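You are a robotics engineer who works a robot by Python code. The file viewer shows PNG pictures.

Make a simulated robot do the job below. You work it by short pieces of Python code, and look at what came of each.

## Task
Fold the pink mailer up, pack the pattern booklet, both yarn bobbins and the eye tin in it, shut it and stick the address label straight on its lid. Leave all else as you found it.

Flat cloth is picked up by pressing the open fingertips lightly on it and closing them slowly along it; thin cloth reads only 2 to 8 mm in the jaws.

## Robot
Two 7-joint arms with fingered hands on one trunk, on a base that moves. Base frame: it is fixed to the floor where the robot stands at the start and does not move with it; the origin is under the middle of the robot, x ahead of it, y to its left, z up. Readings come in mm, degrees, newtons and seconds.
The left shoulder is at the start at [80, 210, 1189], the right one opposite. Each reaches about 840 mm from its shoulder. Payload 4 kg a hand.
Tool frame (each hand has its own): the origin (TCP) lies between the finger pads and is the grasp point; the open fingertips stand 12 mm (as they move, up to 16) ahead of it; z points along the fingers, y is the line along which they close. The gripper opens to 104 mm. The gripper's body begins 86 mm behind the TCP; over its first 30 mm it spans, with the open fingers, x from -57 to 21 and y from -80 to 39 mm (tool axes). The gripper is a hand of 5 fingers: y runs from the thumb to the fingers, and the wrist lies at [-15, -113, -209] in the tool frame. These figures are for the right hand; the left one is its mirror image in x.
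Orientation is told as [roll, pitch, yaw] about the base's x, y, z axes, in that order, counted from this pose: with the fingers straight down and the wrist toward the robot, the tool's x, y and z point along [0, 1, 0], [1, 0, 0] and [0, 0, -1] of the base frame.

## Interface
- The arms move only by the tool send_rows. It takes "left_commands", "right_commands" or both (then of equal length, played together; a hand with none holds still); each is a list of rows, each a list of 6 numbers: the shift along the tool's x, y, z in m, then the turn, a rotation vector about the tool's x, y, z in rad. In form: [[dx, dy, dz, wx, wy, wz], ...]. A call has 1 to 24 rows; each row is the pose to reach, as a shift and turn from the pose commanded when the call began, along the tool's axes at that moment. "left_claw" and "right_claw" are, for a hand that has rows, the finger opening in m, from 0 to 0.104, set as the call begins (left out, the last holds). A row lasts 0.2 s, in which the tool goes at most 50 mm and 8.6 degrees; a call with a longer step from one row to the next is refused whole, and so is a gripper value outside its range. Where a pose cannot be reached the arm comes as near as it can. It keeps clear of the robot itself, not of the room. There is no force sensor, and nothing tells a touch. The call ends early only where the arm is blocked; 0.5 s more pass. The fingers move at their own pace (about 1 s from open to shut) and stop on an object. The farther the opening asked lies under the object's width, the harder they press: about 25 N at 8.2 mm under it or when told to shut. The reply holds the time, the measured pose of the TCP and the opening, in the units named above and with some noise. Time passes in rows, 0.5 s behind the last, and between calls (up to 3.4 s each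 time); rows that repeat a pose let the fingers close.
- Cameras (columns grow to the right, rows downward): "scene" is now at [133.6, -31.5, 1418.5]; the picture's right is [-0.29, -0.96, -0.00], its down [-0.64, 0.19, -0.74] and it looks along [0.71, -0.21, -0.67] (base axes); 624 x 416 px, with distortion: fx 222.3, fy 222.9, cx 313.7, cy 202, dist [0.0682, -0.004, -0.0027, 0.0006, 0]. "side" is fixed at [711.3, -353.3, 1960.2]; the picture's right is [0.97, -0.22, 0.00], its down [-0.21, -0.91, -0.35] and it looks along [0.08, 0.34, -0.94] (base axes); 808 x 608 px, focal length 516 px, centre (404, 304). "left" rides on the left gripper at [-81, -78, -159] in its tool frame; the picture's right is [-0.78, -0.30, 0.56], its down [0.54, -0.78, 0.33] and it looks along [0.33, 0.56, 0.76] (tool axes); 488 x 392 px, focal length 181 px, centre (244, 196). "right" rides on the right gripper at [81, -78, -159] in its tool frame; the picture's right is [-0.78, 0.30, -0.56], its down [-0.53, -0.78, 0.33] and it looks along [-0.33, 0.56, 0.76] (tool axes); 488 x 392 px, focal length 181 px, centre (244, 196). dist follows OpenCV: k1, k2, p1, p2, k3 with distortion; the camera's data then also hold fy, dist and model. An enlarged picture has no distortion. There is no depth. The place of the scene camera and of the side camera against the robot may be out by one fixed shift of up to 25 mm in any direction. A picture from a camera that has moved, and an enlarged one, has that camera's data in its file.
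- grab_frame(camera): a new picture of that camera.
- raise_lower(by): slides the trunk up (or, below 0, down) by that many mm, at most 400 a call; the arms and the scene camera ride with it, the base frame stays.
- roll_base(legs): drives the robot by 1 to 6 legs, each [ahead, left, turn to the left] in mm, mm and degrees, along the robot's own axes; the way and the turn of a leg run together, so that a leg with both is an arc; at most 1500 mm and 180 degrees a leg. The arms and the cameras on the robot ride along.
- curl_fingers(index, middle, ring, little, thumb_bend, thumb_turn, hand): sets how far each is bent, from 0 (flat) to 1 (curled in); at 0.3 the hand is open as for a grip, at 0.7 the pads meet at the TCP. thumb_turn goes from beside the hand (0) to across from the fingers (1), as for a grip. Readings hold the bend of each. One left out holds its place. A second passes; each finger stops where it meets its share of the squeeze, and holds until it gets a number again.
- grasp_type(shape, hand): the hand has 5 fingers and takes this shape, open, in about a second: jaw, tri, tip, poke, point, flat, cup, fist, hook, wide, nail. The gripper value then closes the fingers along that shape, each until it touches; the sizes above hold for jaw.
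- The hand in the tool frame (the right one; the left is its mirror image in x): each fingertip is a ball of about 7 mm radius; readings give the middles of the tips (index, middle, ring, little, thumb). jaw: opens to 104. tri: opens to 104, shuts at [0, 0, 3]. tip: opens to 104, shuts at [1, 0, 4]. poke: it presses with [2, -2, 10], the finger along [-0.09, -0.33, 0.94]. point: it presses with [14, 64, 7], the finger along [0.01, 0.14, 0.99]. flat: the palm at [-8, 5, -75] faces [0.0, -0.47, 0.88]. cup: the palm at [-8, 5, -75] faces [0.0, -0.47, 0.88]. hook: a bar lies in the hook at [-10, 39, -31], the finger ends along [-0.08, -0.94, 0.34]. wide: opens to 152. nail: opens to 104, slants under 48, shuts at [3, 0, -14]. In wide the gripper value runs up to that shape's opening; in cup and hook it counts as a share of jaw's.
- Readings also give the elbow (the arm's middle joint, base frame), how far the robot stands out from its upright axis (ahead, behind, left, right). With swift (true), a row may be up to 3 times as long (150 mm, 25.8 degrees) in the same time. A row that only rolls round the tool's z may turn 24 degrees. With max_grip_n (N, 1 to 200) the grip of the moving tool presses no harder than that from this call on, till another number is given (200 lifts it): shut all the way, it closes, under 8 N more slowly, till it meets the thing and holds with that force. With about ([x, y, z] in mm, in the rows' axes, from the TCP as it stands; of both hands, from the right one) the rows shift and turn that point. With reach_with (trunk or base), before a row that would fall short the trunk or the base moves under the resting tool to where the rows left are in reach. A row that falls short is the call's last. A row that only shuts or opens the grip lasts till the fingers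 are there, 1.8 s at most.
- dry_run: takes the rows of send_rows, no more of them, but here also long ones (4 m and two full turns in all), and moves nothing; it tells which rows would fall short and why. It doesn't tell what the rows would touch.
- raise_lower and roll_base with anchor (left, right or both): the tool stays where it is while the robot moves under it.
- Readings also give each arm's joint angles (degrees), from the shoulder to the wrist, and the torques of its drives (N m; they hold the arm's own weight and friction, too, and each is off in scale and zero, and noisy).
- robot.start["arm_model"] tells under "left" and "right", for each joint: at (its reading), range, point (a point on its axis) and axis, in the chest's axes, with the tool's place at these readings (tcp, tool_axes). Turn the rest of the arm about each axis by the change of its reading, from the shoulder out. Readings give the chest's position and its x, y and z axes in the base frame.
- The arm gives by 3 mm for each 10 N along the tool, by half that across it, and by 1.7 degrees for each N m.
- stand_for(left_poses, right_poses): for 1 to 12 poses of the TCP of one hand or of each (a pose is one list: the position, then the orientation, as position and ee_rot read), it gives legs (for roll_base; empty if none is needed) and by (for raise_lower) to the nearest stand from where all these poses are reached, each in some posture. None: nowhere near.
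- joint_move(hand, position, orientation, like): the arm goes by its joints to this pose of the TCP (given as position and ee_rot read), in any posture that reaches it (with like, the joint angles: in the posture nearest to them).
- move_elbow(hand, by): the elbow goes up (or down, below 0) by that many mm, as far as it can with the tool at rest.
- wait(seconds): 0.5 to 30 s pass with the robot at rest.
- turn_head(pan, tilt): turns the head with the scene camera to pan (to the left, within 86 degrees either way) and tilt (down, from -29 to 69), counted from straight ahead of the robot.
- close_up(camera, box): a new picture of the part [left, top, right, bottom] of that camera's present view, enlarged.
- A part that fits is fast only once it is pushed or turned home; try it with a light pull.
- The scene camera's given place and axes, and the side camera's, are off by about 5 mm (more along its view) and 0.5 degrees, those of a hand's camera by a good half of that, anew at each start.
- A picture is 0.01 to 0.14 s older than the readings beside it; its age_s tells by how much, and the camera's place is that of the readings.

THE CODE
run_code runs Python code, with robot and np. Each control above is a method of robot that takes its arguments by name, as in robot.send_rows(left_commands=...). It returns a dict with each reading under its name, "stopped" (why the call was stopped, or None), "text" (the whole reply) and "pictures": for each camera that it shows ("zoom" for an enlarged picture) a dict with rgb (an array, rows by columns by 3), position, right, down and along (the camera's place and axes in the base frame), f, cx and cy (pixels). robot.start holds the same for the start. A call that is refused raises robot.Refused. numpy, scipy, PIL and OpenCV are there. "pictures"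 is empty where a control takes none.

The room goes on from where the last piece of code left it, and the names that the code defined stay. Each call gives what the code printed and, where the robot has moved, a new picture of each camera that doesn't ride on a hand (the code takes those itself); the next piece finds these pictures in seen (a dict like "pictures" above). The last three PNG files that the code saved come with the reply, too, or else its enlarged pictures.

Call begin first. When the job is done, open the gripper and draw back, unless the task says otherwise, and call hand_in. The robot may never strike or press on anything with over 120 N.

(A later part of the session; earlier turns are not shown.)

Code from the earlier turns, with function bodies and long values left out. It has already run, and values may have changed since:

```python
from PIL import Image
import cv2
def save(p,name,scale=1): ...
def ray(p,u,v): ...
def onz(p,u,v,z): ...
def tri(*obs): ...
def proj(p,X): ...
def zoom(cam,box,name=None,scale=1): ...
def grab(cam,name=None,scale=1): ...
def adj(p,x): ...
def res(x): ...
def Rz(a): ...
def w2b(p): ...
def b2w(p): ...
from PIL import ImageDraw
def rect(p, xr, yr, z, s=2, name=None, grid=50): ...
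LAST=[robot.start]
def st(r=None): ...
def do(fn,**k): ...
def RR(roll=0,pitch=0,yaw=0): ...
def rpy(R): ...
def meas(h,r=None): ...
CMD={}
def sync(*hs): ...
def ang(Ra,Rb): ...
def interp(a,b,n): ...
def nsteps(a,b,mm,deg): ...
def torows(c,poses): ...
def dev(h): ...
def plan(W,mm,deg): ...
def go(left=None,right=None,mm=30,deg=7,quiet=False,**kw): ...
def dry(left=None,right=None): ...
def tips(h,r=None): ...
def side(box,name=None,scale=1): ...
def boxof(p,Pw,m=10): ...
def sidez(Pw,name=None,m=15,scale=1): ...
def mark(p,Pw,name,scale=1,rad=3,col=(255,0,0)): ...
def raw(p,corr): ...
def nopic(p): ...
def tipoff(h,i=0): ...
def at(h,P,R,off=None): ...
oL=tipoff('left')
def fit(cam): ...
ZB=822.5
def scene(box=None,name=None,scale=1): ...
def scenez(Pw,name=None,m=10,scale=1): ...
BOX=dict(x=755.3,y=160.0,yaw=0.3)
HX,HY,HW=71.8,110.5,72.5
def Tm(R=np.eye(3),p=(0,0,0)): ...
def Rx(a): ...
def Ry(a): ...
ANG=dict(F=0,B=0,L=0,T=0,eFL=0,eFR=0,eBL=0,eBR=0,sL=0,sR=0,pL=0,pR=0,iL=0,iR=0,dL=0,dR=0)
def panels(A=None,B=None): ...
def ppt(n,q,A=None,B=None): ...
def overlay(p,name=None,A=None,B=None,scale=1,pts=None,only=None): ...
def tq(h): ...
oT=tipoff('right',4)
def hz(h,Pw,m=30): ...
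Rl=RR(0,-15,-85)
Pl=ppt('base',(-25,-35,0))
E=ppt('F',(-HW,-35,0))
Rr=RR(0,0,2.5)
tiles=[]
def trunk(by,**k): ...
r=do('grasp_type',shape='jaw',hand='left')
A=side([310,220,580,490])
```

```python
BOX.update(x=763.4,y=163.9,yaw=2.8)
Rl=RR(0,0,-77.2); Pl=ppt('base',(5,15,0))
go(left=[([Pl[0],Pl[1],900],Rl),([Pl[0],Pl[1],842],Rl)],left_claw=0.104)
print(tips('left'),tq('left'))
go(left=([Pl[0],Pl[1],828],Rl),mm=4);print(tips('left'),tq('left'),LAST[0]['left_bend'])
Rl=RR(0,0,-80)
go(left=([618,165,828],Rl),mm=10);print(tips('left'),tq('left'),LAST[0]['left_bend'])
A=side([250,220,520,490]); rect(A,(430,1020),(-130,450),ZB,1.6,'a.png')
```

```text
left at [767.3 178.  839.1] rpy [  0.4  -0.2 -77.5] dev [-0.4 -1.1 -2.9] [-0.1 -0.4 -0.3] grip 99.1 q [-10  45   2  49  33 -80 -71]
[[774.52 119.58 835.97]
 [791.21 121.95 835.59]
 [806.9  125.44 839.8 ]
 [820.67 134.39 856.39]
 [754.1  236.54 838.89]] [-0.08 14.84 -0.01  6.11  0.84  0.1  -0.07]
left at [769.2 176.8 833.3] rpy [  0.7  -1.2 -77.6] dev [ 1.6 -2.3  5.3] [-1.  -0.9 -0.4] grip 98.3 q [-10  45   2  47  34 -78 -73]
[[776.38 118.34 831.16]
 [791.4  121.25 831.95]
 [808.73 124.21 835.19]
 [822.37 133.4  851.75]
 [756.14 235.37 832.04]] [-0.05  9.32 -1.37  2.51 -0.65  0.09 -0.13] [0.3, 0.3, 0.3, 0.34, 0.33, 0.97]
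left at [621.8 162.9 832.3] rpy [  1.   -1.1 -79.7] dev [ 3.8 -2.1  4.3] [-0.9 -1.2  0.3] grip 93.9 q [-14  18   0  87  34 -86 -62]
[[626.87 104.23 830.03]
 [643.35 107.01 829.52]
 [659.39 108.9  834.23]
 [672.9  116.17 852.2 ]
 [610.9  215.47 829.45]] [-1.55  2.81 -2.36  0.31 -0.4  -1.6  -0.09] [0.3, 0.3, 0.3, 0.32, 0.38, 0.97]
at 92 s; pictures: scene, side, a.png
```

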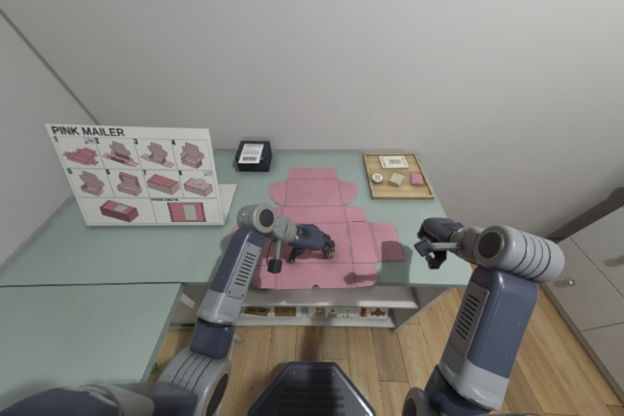

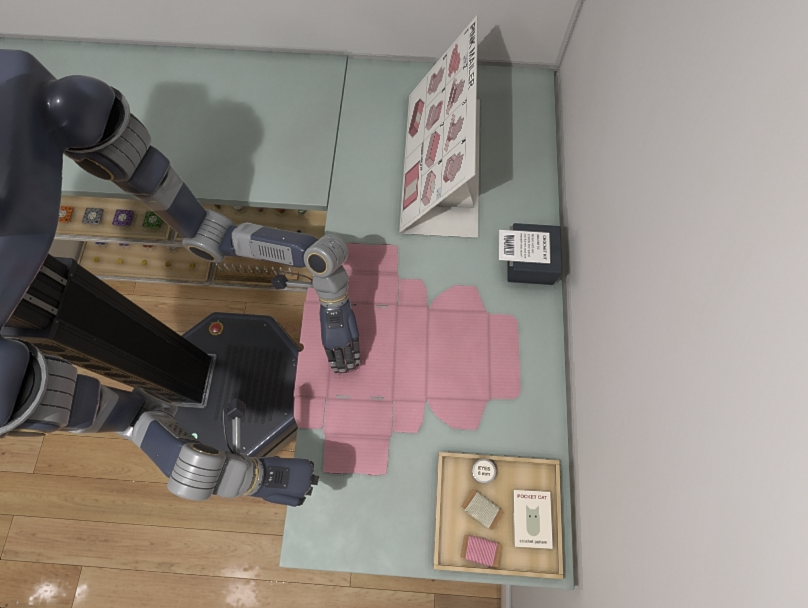

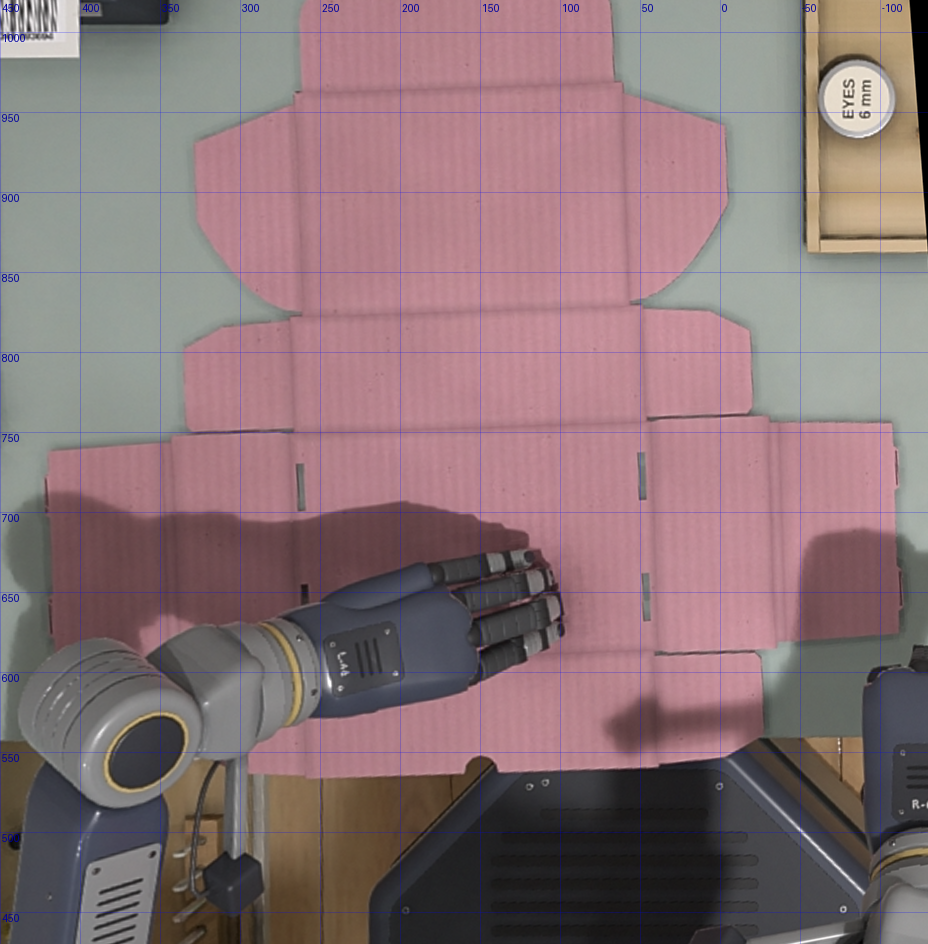

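```python
BOX.update(x=681.2,y=154.2,yaw=1.9)
go(left=([618,165,860],Rl),quiet=True)
print(LAST[0]['left_fingertips'],LAST[0]['left_bend'])
Rl=RR(0,-25,-80); oM=np.mean(LAST[0]['left_fingertips'][:2],0)
go(left=[at('left',[700,150,860],Rl,oM),at('left',[700,150,838],Rl,oM)]);print(tips('left'),tq('left'))
go(left=at('left',[700,150,827],Rl,oM),mm=4);print(tips('left'),tq('left'),LAST[0]['left_bend'])
go(left=at('left',[670,150,827],Rl,oM),mm=4);print(tips('left'),tq('left'),LAST[0]['left_bend'])
A=side([250,220,520,490]); rect(A,(430,1020),(-130,450),ZB,1.6,'a.png')
hz('left',tips('left')[:2],30)['rgb'].shape; save(hz('left',tips('left')[:2],30),'b.png',1.5)
```

```text
[[-5.6, 58.6, 3.3], [11.1, 58.8, 4.1], [27.3, 59.9, -0.3], [43.4, 55.6, -17.7], [-0.2, -58.9, 2.3]] [0.3, 0.3, 0.3, 0.32, 0.34, 0.97]
STOPPED stopped in row 5 (left hand): the arm was blocked; the commanded pose is now the measured one
time_s: 96.9
left_position: [724.9, -6.1, 853.3]
left_ee_rot: [-0.6, -22.3, -95.4]
left_grip_width: 101.5
left_shape: jaw
left_bend: [0.32, 0.32, 0.32, 0.32, 0.3, 1.0]
left_fingertips: [[-6.0, 56.6, 4.1], [11.6, 57.0, 4.3], [27.2, 58.2, 0.6], [43.8, 55.8, -18.6], [4.9, -59.2, 0.8]]
left_joint angles: [-3.2, 26.3, 8.9, 68.9, 54.9, -87.6, -82.1]
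left_joint torques: [-0.14, 8.23, -0.87, 3.89, 0.7, -0.24, -0.07]
left_elbow: [470.8, 235.5, 956.9]
right_position: [538.5, -288.6, 931.6]
right_ee_rot: [-0.4, 0.1, -17.0]
right_grip_width: 22.5
right_shape: fingers
right_bend: [0.95, 0.93, 0.95, 0.96, 0
left W [695.  206.1 853.3] rot [-0.6, -22.3, -95.4] grip 101.5 q [-3.2, 26.3, 8.9, 68.9, 54.9, -87.6, -82.1]
right W [ 599.3 -118.5  931.6] rot [-0.4, 0.1, -17.0] grip 22.5 q [-5.7, 7.2, 28.1, 122.9, 9.9, -94.4, -19.2]
base [226.9, 100.3, -16.9] W [187.66 162.26] chest z 1236.6 stopped stopped in row 5 (left hand): the arm was blocked; the commanded pose is now the measured one t 96.9
Traceback (most recent call last):
  File "code24", line 6, in <module>
    go(left=[at('left',[700,150,860],Rl,oM),at('left',[700,150,838],Rl,oM)]);print(tips('left'),tq('left'))
    ~~^^^^^^^^^^^^^^^^^^^^^^^^^^^^^^^^^^^^^^^^^^^^^^^^^^^^^^^^^^^^^^^^^^^^^^
  File "code9", line 38, in go
    print('STOPPED',r['stopped']); print(r['text'][:600]); sync(*W); st(); raise RuntimeError('stopped')
                                                                           ^^^^^^^^^^^^^^^^^^^^^^^^^^^^^
RuntimeError: stopped
at 97 s; pictures: scene, side
```

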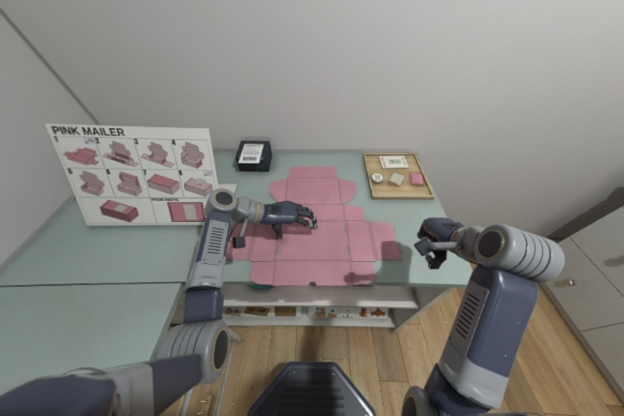

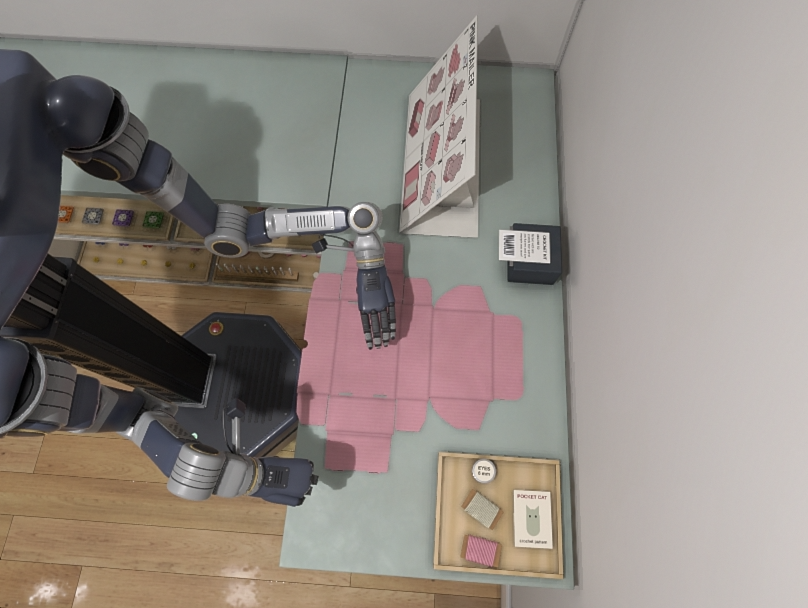

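```python
go(left=(CMD['left'][0]+[0,0,50],None))
MCP=[(7,24.9,-82.5),(-11,26,-82),(-28,22,-84),(-44,15,-88)]
FL=[(46,24,13.1),(49,26,14),(46,24,13),(37,19,12)]
_hc={}
def handlocal(h,ft=None):
    ft=np.array(LAST[0][h+'_fingertips'] if ft is None else ft,float); key=(h,tuple(np.round(ft.ravel())))
    if key in _hc: return _hc[key]
    sx=1 if h=='right' else -1; ft=ft*[sx,1,1]; S=[]
    def seg(a,b,r,n,name):
        for t in np.linspace(0,1,n): S.append((np.array(a)+(np.array(b)-np.array(a))*t,r,name))
    for i in range(4):
        m=np.array(MCP[i],float);L=np.array(FL[i]);d=ft[i]-m;D=np.hypot(d[1],d[2]);ps=np.radians(np.linspace(0,115,116))
        e=L[0]+L[1]*np.exp(1j*ps)+L[2]*np.exp(1.8j*ps);k=np.argmin(abs(abs(e)-D));rot=(d[1]+1j*d[2])/e[k]
        c=[0,L[0]*rot,(L[0]+L[1]*np.exp(1j*ps[k]))*rot,e[k]*rot];fr=[0,.55,.85,1]
        J=[m+[d[0]*f,np.real(z),np.imag(z)] for z,f in zip(c,fr)];n='imrl'[i]
        seg(J[0],J[1],9,6,n+'1');seg(J[1],J[2],8,4,n+'2');seg(J[2],J[3],7,3,n+'3');S[-1]=(J[3],7,n+'tip')
    m=np.array([4,-34.6,-96.7]);d=ft[4]-m;D=np.linalg.norm(d);L=[46,33,23];ps=np.radians(np.linspace(0,115,116))
    e=L[0]+L[1]*np.exp(.25j*ps)+L[2]*np.exp(1.1j*ps);k=np.argmin(abs(abs(e)-D));u=d/D;v=np.array([-0.2,1,0.])-u*(u@[-0.2,1,0.]);v/=np.linalg.norm(v)
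    rot=D/e[k];c=[0,L[0]*rot,(L[0]+L[1]*np.exp(.25j*ps[k]))*rot,D];J=[m+u*np.real(z)+v*np.imag(z) for z in c]
    seg(J[0],J[1],14,5,'t1');seg(J[1],J[2],9.5,4,'t2');seg(J[2],J[3],7.5,4,'t3');S[-1]=(J[3],7.5,'ttip')
    for x,yz in((7,(20,-86)),(-11,(21,-86)),(-28,(18,-88)),(-43,(11,-91))): seg((x,*yz),(-15+(x+15)*.6,-50,-125),14,7,'palm')
    seg((-15,-58,-135),(-15,-85,-170),36,3,'cuff');S.append((np.array([-15,-113,-209.]),50,'wrist'))
    S.append((np.array([84,-83,-166.]),22,'cam'));seg((20,-90,-170),(75,-90,-172),8,4,'cam')
    _hc[key]=(np.array([s[0] for s in S])*[sx,1,1],np.array([s[1] for s in S],float),[s[2] for s in S]);return _hc[key]
def boxdist(C,lo,hi):
    q=np.maximum(np.array(lo)-C,C-np.array(hi));return np.linalg.norm(np.maximum(q,0),axis=1)+np.minimum(q.max(1),0)
FIX={'table':((558.5,-297,790),(1145,1000,819.5)),'desk':((-600,505,790),(558,1000,819.5)),'card':((738,452,819),(935,900,1110)),'disp':((975,340,819),(1120,480,915)),'tray':((860,-277,819),(1116,-52,842)),'wall':((1140,-900,0),(1300,1000,2500))}
def polydist(C,T,poly):
    q=(C-T[:3,3])@T[:3,:3];P2=poly[:,:2];a=P2;b=np.roll(P2,-1,0);ab=b-a
    w=q[:,None,:2]-a;t=np.clip((w*ab).sum(2)/(ab*ab).sum(1),0,1);d=np.linalg.norm(w-t[...,None]*ab,axis=2).min(1)
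    cr=ab[:,0]*w[...,1]-ab[:,1]*w[...,0];ins=(cr>=0).all(1)|(cr<=0).all(1)
    return np.hypot(np.where(ins,0,d),q[:,2])-1.1
def clear(h,pose,A=None,ft=None,B=None,box=True,thr=6):
    Cl,rad,nm=handlocal(h,ft);C=pose[0]+Cl@pose[1].T;out=[]
    ob=[(k,boxdist(C,*v)-rad) for k,v in FIX.items()]
    if box: ob+=[(k,polydist(C,T,poly)-rad) for k,(T,poly) in panels(A,B).items()]
    for k,d in ob:
        i=np.argmin(d)
        if d[i]<thr: out.append((k,nm[i],round(float(d[i]),1)))
    return out
def hh(pl,pr,fl=None,fr=None):
    a,ra,na=handlocal('left',fl);b,rb,nb=handlocal('right',fr);a=pl[0]+a@pl[1].T;b=pr[0]+b@pr[1].T
    d=np.linalg.norm(a[:,None]-b,axis=2)-ra[:,None]-rb;i,j=np.unravel_index(d.argmin(),d.shape);return na[i],nb[j],round(float(d[i,j]),1)
_go=go
def go(left=None,right=None,mm=30,deg=7,pen=8,**kw):
    W={h:(w if isinstance(w,list) else [w]) for h,w in(('left',left),('right',right)) if w is not None}
    out=plan(W,mm,deg)
    for h in W:
        for k,ps in enumerate(out[h]):
            bad=[c for c in clear(h,ps,box=False,thr=0) if c[2]<(-pen if c[0] in('table','tray','disp') else 0)]
            if bad and not (k<2 and len(out[h])>2): raise RuntimeError(f'precheck {h} row {k} {ps[0]} {bad}')
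    return _go(left,right,mm,deg,**kw)
def drawhand(p,h,im=None):
    Cl,rad,nm=handlocal(h);P_,R_=meas(h);C=P_+Cl@R_.T
    im=im or Image.fromarray(p['rgb']);d=ImageDraw.Draw(im,'RGBA');dist=(w2b(C)-p['position'])@p['along']
    for (u,v),r_,z in zip(proj(p,w2b(C)),rad,dist): s=r_*p['f']/z; d.ellipse([u-s,v-s,u+s,v+s],outline=(0,255,0,140))
    return im
A=side([270,200,520,400]); drawhand(A,'left').save('a.png')
A=side([250,220,520,490]); rect(A,(430,1020),(-130,450),ZB,1.6,'b.png')
```

```text
left at [693.9 205.9 902.8] rpy [ -0.8 -22.8 -78.5] dev [-1.1 -0.2 -0.5] [-0.5  0.1 -0.2] grip 96.3 q [ -3  28   9  76  55 -93 -75]
at 98 s; pictures: scene, side, a.png, b.png
```

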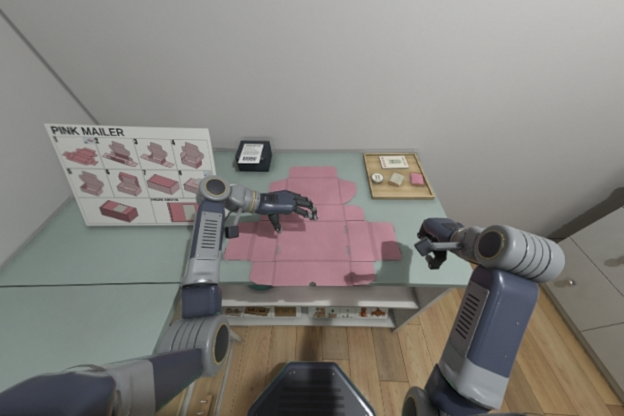

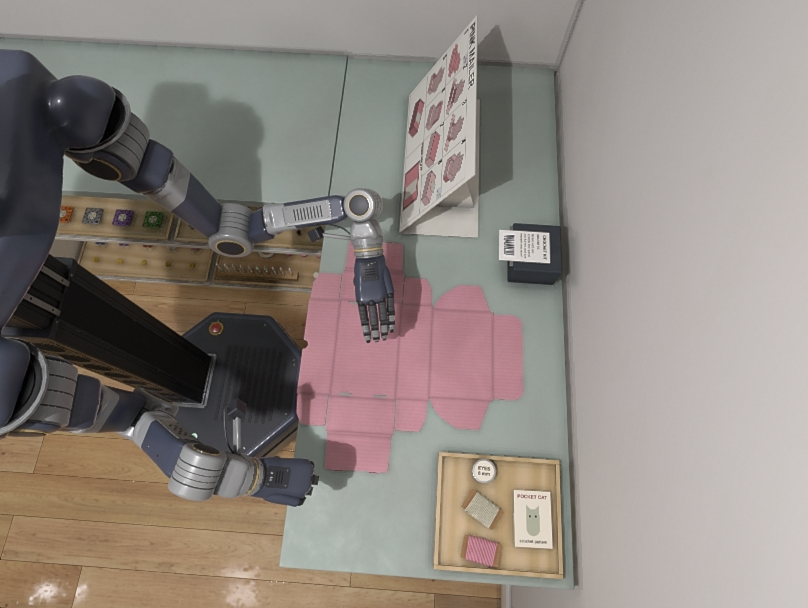

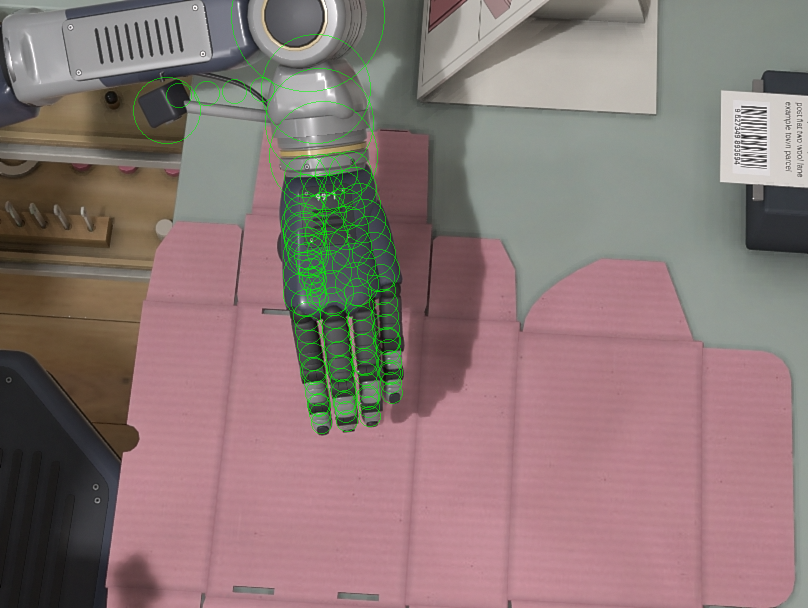

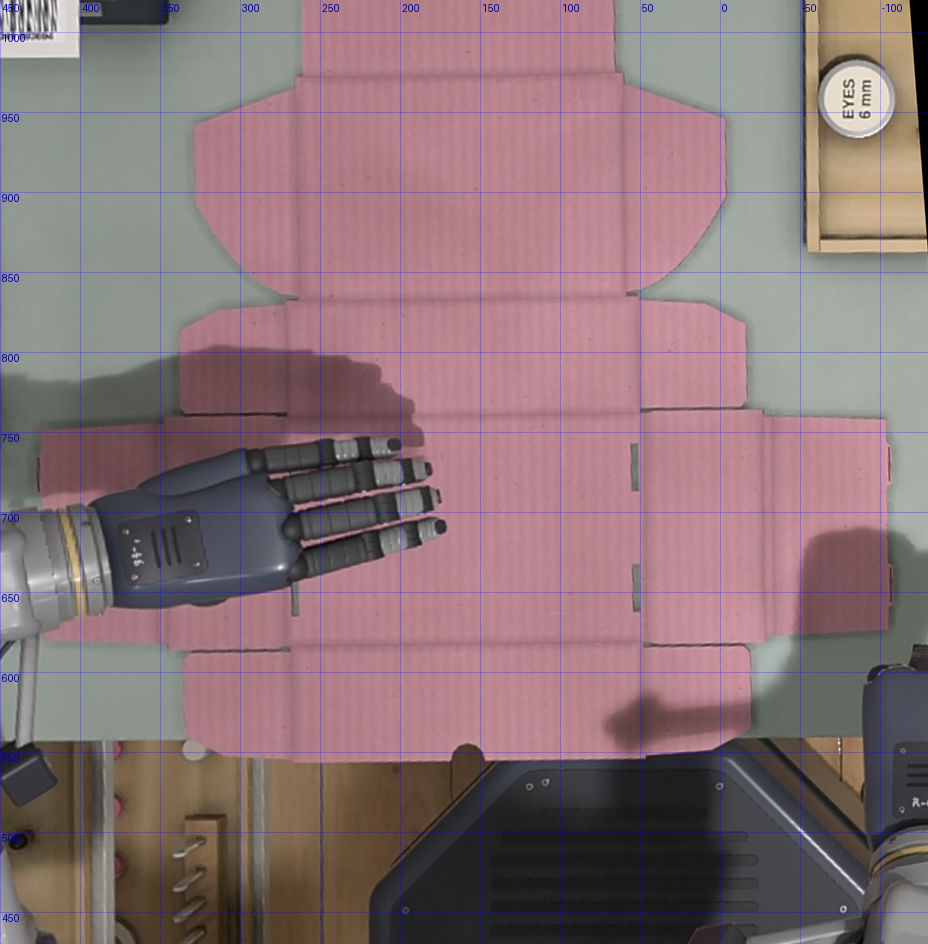

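```python
BOX.update(x=689,y=159.3,yaw=0.7)
r=do('curl_fingers',hand='left',index=0.25,middle=0.25,ring=0.25,little=0.3,thumb_bend=0.3,thumb_turn=0.0);print(r['left_fingertips'],r['left_bend'])
Rl=RR(0,-15,-80); oM=np.mean(LAST[0]['left_fingertips'][:2],0)
print(clear('left',at('left',[715,160,829],Rl,oM),thr=25))
go(left=[at('left',[715,160,870],Rl,oM),at('left',[715,160,838],Rl,oM)]);print(tips('left'),tq('left'))
go(left=at('left',[715,160,828],Rl,oM),mm=4);print(tips('left'),tq('left'),LAST[0]['left_bend'])
go(left=at('left',[685,160,828],Rl,oM),mm=4);print(tips('left'),tq('left'),LAST[0]['left_bend'])
A=side([250,220,520,490]); rect(A,(430,1020),(-130,450),ZB,1.6,'a.png')
save(hz('left',tips('left')[:2],30),'b.png',1.5)
```

```text
[[-6.7, 65.1, 0.2], [11.0, 68.1, 2.7], [28.5, 65.8, -1.9], [43.3, 56.2, -17.9], [-53.4, -59.7, -10.2]] [0.26, 0.25, 0.25, 0.32, 0.27, 0.64]
[('table', 'ttip', -19.4), ('base', 't3', -3.4), ('F', 'ttip', 18.3), ('B', 'rtip', 14.6), ('eFL', 'ttip', 20.6), ('sL', 't3', -8.4)]
Traceback (most recent call last):
  File "code26", line 6, in <module>
    go(left=[at('left',[715,160,870],Rl,oM),at('left',[715,160,838],Rl,oM)]);print(tips('left'),tq('left'))
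    ~~^^^^^^^^^^^^^^^^^^^^^^^^^^^^^^^^^^^^^^^^^^^^^^^^^^^^^^^^^^^^^^^^^^^^^^
  File "code25", line 52, in go
    if bad and not (k<2 and len(out[h])>2): raise RuntimeError(f'precheck {h} row {k} {ps[0]} {bad}')
                                            ^^^^^^^^^^^^^^^^^^^^^^^^^^^^^^^^^^^^^^^^^^^^^^^^^^^^^^^^^
RuntimeError: precheck left row 3 [701.65 223.35 822.16] [('table', 'ttip', -10.4)]
at 99 s; pictures: scene, side
```

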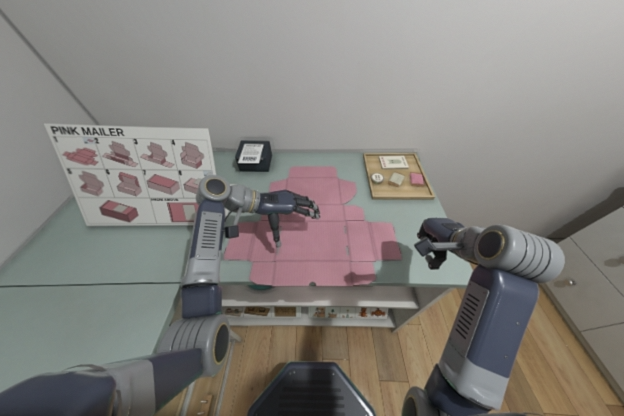

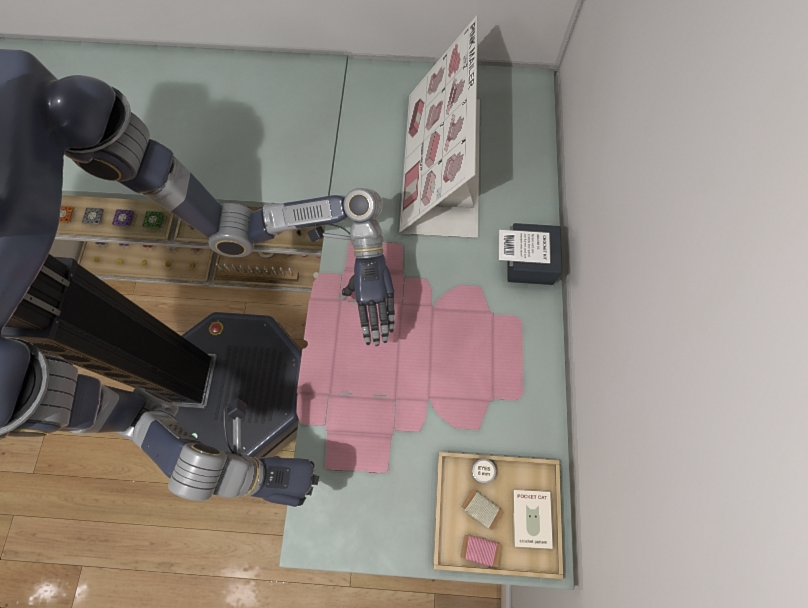

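```python
def curl(h,n=3,**k):
    r=do('curl_fingers',hand=h,**k)
    for i in range(n):
        b=np.array(r[h+'_bend']); r=do('wait',seconds=0.7)
        if np.abs(np.array(r[h+'_bend'])-b).max()<0.02: break
    print(h,r[h+'_fingertips'],r[h+'_bend']); return r
curl('left',thumb_bend=0.3,thumb_turn=0.0)
print(clear('left',at('left',[715,160,829],Rl,oM),thr=25))
go(left=[at('left',[715,160,870],Rl,oM),at('left',[715,160,838],Rl,oM)]);print(tips('left'),tq('left'))
go(left=at('left',[715,160,828],Rl,oM),mm=4);print(tips('left'),tq('left'),LAST[0]['left_bend'])
go(left=at('left',[685,160,828],Rl,oM),mm=4);print(tips('left'),tq('left'),LAST[0]['left_bend'])
A=side([250,220,520,490]); rect(A,(430,1020),(-130,450),ZB,1.6,'a.png')
save(hz('left',tips('left')[:2],30),'b.png',1.5)
```

```text
left [[-7.3, 66.1, 0.6], [11.0, 68.1, 2.7], [28.5, 65.8, -1.9], [44.5, 56.3, -19.0], [-107.9, -28.7, -79.3]] [0.26, 0.25, 0.25, 0.31, 0.34, 0.03]
[('table', 'mtip', 1.7), ('base', 'mtip', -1.2), ('B', 'rtip', 14.6)]
left at [701.1 222.8 821.7] rpy [ -0.  -15.7 -80.2] dev [-0.6 -0.5 -0.5] [-0.7 -0.1 -0.2] grip 144.7 q [ -2  28   6  64  50 -87 -85]
[[704.75 158.71 839.01]
 [723.21 159.36 837.53]
 [739.87 165.75 841.33]
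 [753.29 182.05 855.23]
 [586.41 252.82 890.28]] [-0.41 11.38 -0.5   5.19  1.04  0.08 -0.11]
left at [701.6 221.1 813.2] rpy [  0.1 -15.7 -80.2] dev [-0.  -2.3  1. ] [-0.7 -0.2 -0.2] grip 144.7 q [ -2  28   6  63  50 -86 -86]
[[705.28 156.98 830.5 ]
 [723.74 157.65 829.05]
 [740.39 164.04 832.88]
 [753.78 180.34 846.8 ]
 [586.81 251.03 881.59]] [-0.22 11.71 -0.29  5.25  1.03  0.03 -0.06] [0.26, 0.25, 0.25, 0.31, 0.34, 0.03]
left at [671.1 222.  811.8] rpy [ -0.  -15.7 -80.2] dev [-0.5 -1.3 -0.4] [-0.7 -0.1 -0.2] grip 144.7 q [ -2  22   6  70  50 -87 -85]
[[674.78 157.91 829.11]
 [690.15 159.38 829.02]
 [709.89 164.95 831.43]
 [723.31 181.25 845.33]
 [556.43 252.02 880.38]] [-0.27 11.08 -0.74  5.31  1.   -0.11  0.06] [0.25, 0.25, 0.25, 0.31, 0.34, 0.03]
at 106 s; pictures: scene, side, a.png, b.png
```

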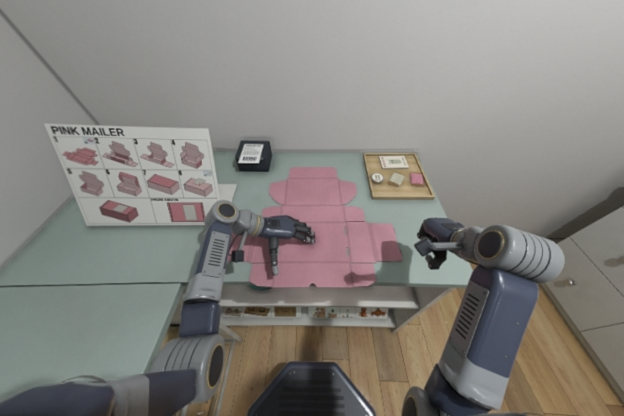

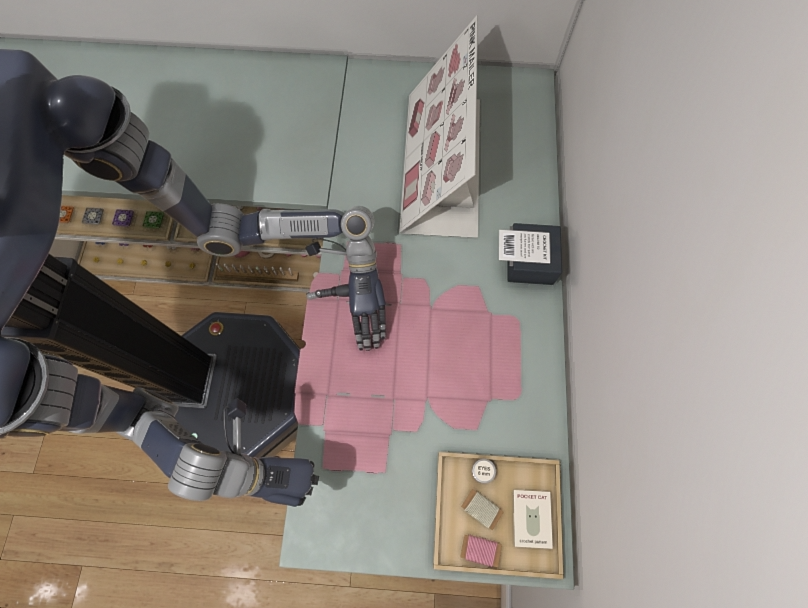

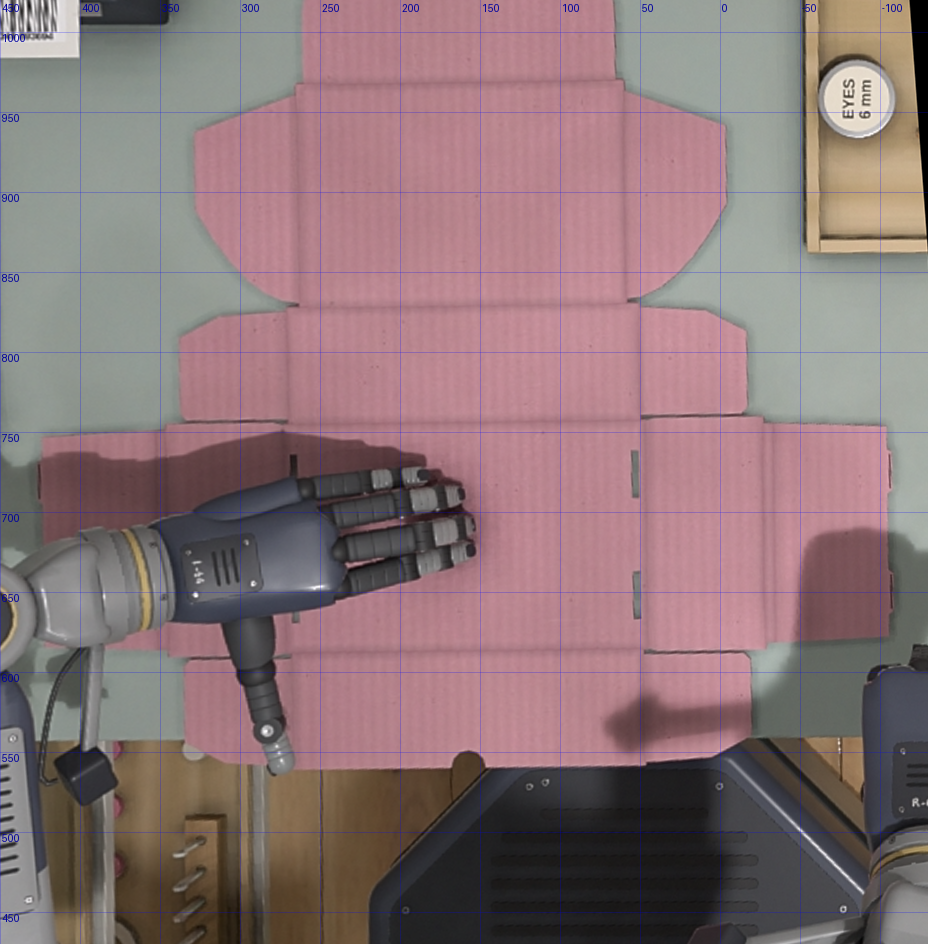

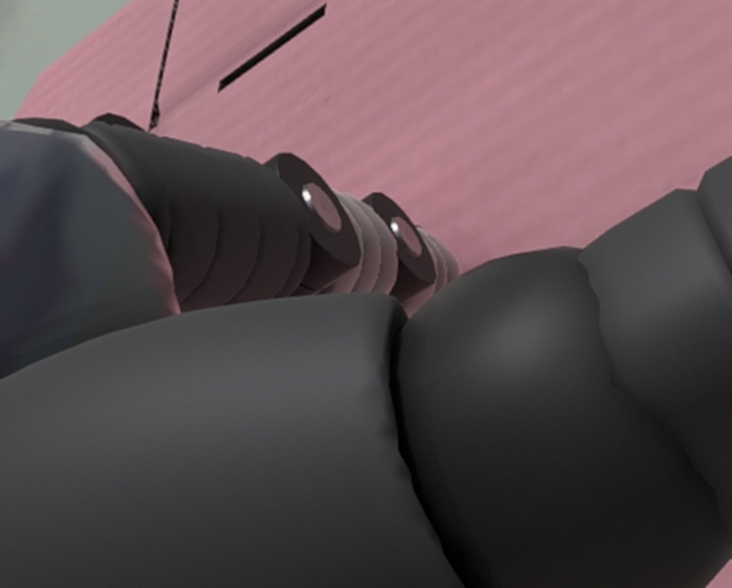

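```python
go(left=[at('left',[685,160,836],Rl,oM),at('left',[725,160,836],Rl,oM)],quiet=True)
go(left=at('left',[725,160,824.5],Rl,oM),mm=4);print(tips('left')[:3],tq('left'),LAST[0]['left_bend'])
go(left=at('left',[685,160,824.5],Rl,oM),mm=5);print(tips('left')[:3],tq('left'),LAST[0]['left_bend'])
A=side([250,220,520,490]); rect(A,(430,1020),(-130,450),ZB,1.6,'a.png')
```

```text
left at [712.3 221.6 812.6] rpy [  0.1 -16.2 -80.2] dev [ 0.7 -1.7  3.9] [-1.2 -0.3 -0.2] grip 144.7 q [ -1  30   6  59  50 -85 -88]
[[715.96 157.69 830.45]
 [734.22 157.14 830.09]
 [751.06 164.77 832.83]] [-0.4  10.56 -1.27  4.15  0.5   0.02 -0.09] [0.25, 0.24, 0.25, 0.31, 0.34, 0.03]
left at [672.7 221.9 810.1] rpy [  0.4 -16.3 -79.9] dev [ 1.1 -1.5  1.4] [-1.2 -0.6  0.2] grip 144.7 q [ -2  22   6  70  51 -86 -86]
[[676.7  157.96 828.03]
 [693.79 158.38 828.8 ]
 [711.74 165.28 830.58]] [-0.46  8.64 -1.24  4.27  0.21 -0.58  0.03] [0.25, 0.24, 0.25, 0.31, 0.34, 0.03]
at 111 s; pictures: scene, side, a.png
```

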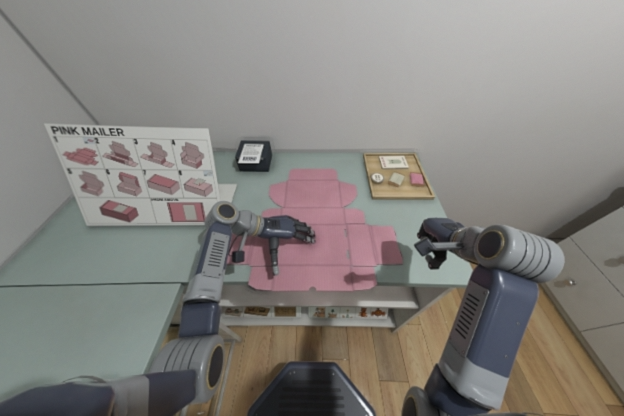

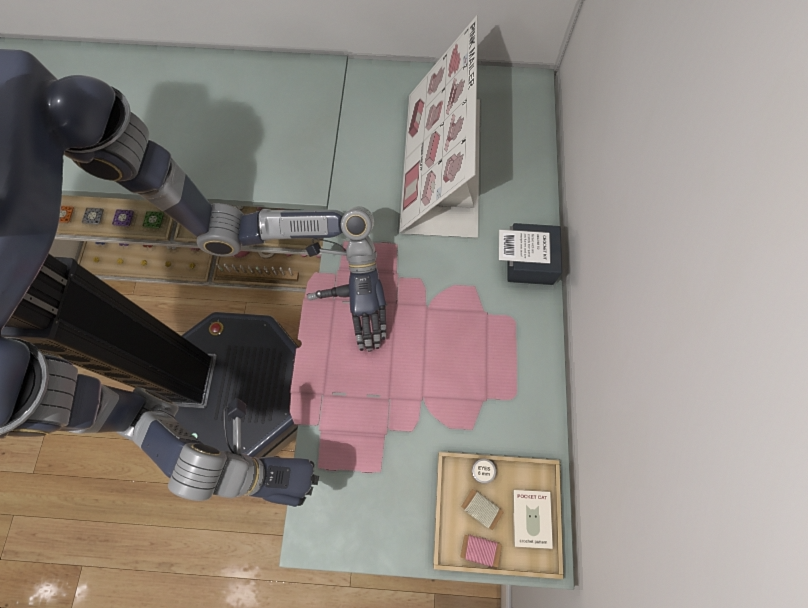

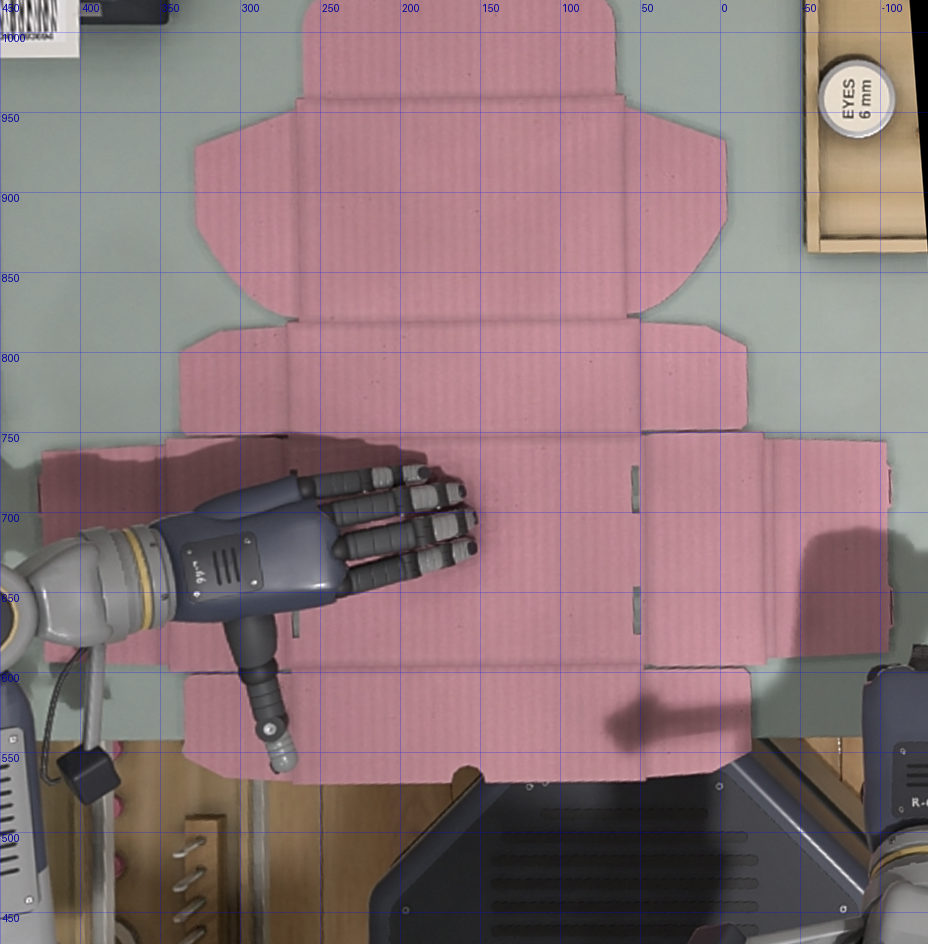

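```python
BOX.update(x=675.6,y=159.2,yaw=0.5)
go(left=at('left',[685,160,900],Rl,oM),quiet=True)
def roll(dx,dy):
    b0=np.array(LAST[0]['robot x, y, heading']); r=do('roll_base',legs=[[dx,dy,0]]); b1=np.array(r['robot x, y, heading'])
    Rd=Rz(b1[2]-b0[2]); p0=b2w([*b0[:2],0]); p1=b2w([*b1[:2],0])
    for h in CMD: CMD[h]=(p1+Rd@(CMD[h][0]-p0),Rd@CMD[h][1])
    print('base',p1,b1[2],r['stopped'],[np.round(dev(h)[0],1) for h in CMD]); return r
def shape(h,s,claw=None):
    r=do('grasp_type',shape=s,hand=h)
    for i in range(3):
        b=np.array(r[h+'_bend']); r=do('wait',seconds=0.7)
        if np.abs(np.array(r[h+'_bend'])-b).max()<0.02: break
    if claw is not None: r=_go(**{h:[CMD[h]]*3,h+'_claw':claw},quiet=True)
    print(h,r[h+'_fingertips'],r[h+'_bend']); return r
roll(-110,0)
shape('left','jaw'); shape('right','point'); curl('right',index=0.05)
oI=tipoff('right')
Rr=RR(0,-35,30)
for th in(0,45,90,125):
    A_=dict(ANG,F=th); P_=ppt('F',(-58,-25,-8.2),A_); ps=at('right',P_,Rr,oI); pl_=([680,165,828],RR(0,0,-88))
    print(th,P_,clear('right',ps,A_,thr=10),clear('left',pl_,A_,thr=10),hh(pl_,ps))
dry(right=[at('right',[500,130,800],Rr,oI),at('right',[545,130,800],Rr,oI),at('right',[630,130,880],Rr,oI)])
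dry(left=[([680,165,828],RR(0,0,-88))])
```

```text
base [ 78.3  160.82   0.  ] -16.9 None [array([ 2.2, -0.5, -0.2]), array([0.7, 1. , 1.6])]
left [[-6.2, 58.7, 3.7], [11.8, 59.6, 3.6], [27.1, 59.8, -0.8], [41.8, 54.0, -18.3], [-0.3, -58.6, 0.8]] [0.31, 0.3, 0.3, 0.33, 0.17, 0.97]
right [[14.2, 63.2, -0.2], [-8.5, -7.8, -57.5], [-25.9, -10.4, -61.8], [-37.0, -9.5, -67.4], [18.4, 29.8, -27.0]] [0.28, 1.0, 1.0, 1.0, 0.98, 0.87]
right [[10.2, 91.7, -18.9], [-8.5, -7.8, -57.5], [-25.9, -10.4, -61.8], [-37.0, -9.5, -67.4], [18.4, 29.8, -27.0]] [0.05, 1.0, 1.0, 1.0, 0.98, 0.87]
0 [546.02 133.07 813.1 ] [('table', 'itip', 5.5), ('F', 'i2', -3.1)] [('table', 'itip', -2.2), ('base', 'itip', -5.1)] ('i2', 'itip', 118.6)
45 [557.21 133.17 856.51] [('F', 'itip', 0.1)] [('table', 'itip', -2.2), ('base', 'itip', -5.1)] ('i1', 'itip', 102.5)
90 [595.82 133.5  879.3 ] [('F', 'itip', 0.1)] [('table', 'itip', -2.2), ('base', 'itip', -5.1)] ('i1', 'itip', 62.9)
125 [630.57 133.81 873.51] [('table', 't2', 7.5), ('F', 'itip', 0.1)] [('table', 'itip', -2.2), ('base', 'itip', -5.1)] ('i1', 'itip', 29.0)
every row is in reach
right fingertips at the last pose, as now bent (base frame): [[640.0, -61.0, 880.0], [545.0, -102.0, 855.0], [543.0, -119.0, 858.0], [543.0, -131.0, 862.0], [585.0, -65.0, 851.0]]
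every row is in reach
left fingertips at the last pose, as now bent (base frame): [[679.0, -98.0, 827.0], [695.0, -104.0, 826.0], [711.0, -109.0, 830.0], [727.0, -109.0, 848.0], [716.0, 14.0, 827.0]]
at 122 s; pictures: scene, side
```

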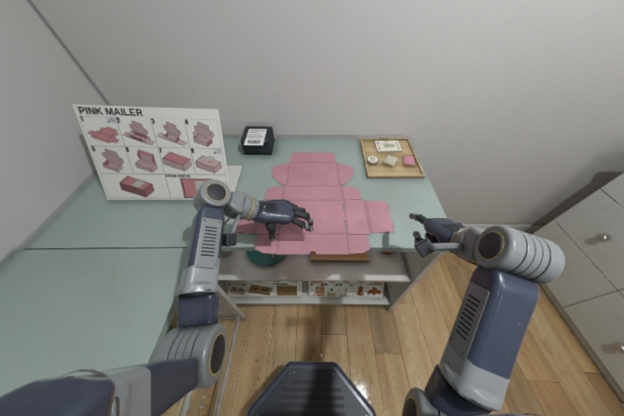

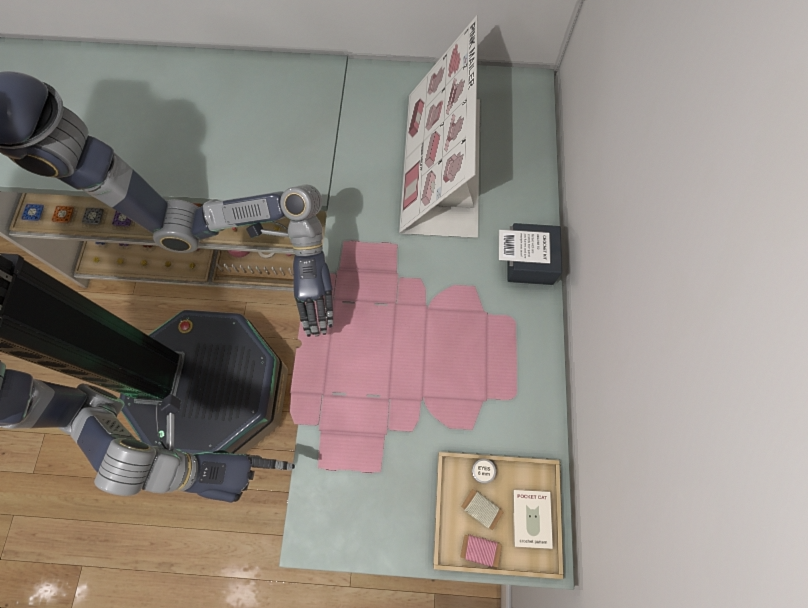

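```python
Rl=RR(0,0,-88)
go(left=[([680,165,900],Rl),([680,165,842],Rl)],left_claw=0.104)
go(left=([680,165,828],Rl),mm=4); print(tips('left')[:,2],tq('left'))
def fpose(th,r=58,y=-25):
    A_=dict(ANG,F=th); return at('right',ppt('F',(-r,y,-8.2),A_),RR(0,np.interp(th,[0,90],[-50,-25]),30),oI)
Rr=RR(0,-50,30)
for th in range(0,130,15): print(th,clear('right',fpose(th),dict(ANG,F=th),thr=8))
go(right=[at('right',[500,60,900],Rr,oI),at('right',[500,130,800],Rr,oI),at('right',[544,133,800],Rr,oI)])
print(tq('right'),tips('right')[0])
for th in(0,10,20,30,40):
    go(right=fpose(th),mm=5,quiet=True); print(th,tips('right')[0],fpose(th)[0]+fpose(th)[1]@oI,tq('right'),LAST[0]['right_bend'][0])
ANG['F']=40
def look(name='a.png',Pw=None,ov=True,m=8):
    if Pw is None: Pw=np.vstack([poly@T[:3,:3].T+T[:3,3] for T,poly in panels().values()])
    a=sidez(Pw,None,m); b=scenez(Pw,None,m/2)
    ia=overlay(a) if ov else a['rgb']; ib=overlay(b,scale=608/416) if ov else cv2.resize(b['rgb'],(912,608),interpolation=cv2.INTER_CUBIC)
    save(np.hstack([ia,ib[:608]]),name); return a,b
a,b=look()
```

```text
left at [684.2 164.2 844.6] rpy [  0.3  -0.7 -88.1] dev [ 4.2 -0.8  2.6] [-0.7 -0.3 -0.1] grip 97.8 q [ -9  58  -3  27  40 -79 -84]
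left at [684.6 161.6 833.1] rpy [  0.4  -1.3 -88.1] dev [ 4.6 -3.4  5.1] [-1.3 -0.4 -0.1] grip 97.8 q [ -9  58  -2  24  41 -76 -86]
[830.69 830.34 835.45 853.07 830.24] [-0.28 13.29 -0.49  4.17  0.13  0.09 -0.13]
0 [('table', 'itip', 5.5), ('F', 'itip', 0.1)]
15 [('F', 'itip', 0.1)]
30 [('F', 'itip', 0.1)]
45 [('F', 'itip', 0.1)]
60 [('F', 'itip', 0.1)]
75 [('F', 'itip', 0.1)]
90 [('F', 'itip', 0.1)]
105 [('F', 'itip', 0.1)]
120 [('F', 'itip', 0.1)]
right at [511.4 101.1 717.2] rpy [ -0.6 -50.1  30.4] dev [ 0.8 -0.8 -0.4] [-0.3 -0.3 -0.1] grip 46.5 q [  10  -12  -12   60  138  -45 -152]
[-0.09  2.57  0.05  5.86  0.65 -0.72  0.05] [544.41 132.57 799.6 ]
0 [544.99 133.43 812.03] [546.02 133.07 813.1 ] [ 0.06  3.7  -0.13  5.5   0.91 -0.84 -0.02] 0.06
10 [546.68 133.34 822.64] [545.48 133.06 823.3 ] [ 0.02  3.61  0.6   7.77  1.37 -0.98  0.26] 0.04
20 [546.66 132.94 831.05] [546.72 133.07 833.43] [-0.27  4.59 -0.27  8.18  1.29 -0.93  0.22] 0.05
30 [548.62 134.77 836.38] [549.69 133.1  843.2 ] [ 0.2   5.78 -0.78  8.71  1.57 -0.97  0.15] 0.07
40 [553.86 133.08 845.84] [554.32 133.14 852.3 ] [-0.03  7.04 -0.48  9.6   1.39 -0.69  0.19] 0.09
Traceback (most recent call last):
  File "code30", line 19, in <module>
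    a,b=look()
        ~~~~^^
  File "code30", line 18, in look
    save(np.hstack([ia,ib[:608]]),name); return a,b
         ~~~~~~~~~^^^^^^^^^^^^^^^
ValueError: all the input array dimensions except for the concatenation axis must match exactly, but along dimension 0, the array at index 0 has size 608 and the array at index 1 has size 605
at 138 s; pictures: scene, side, 208_zoom.png, 210_zoom.png
```

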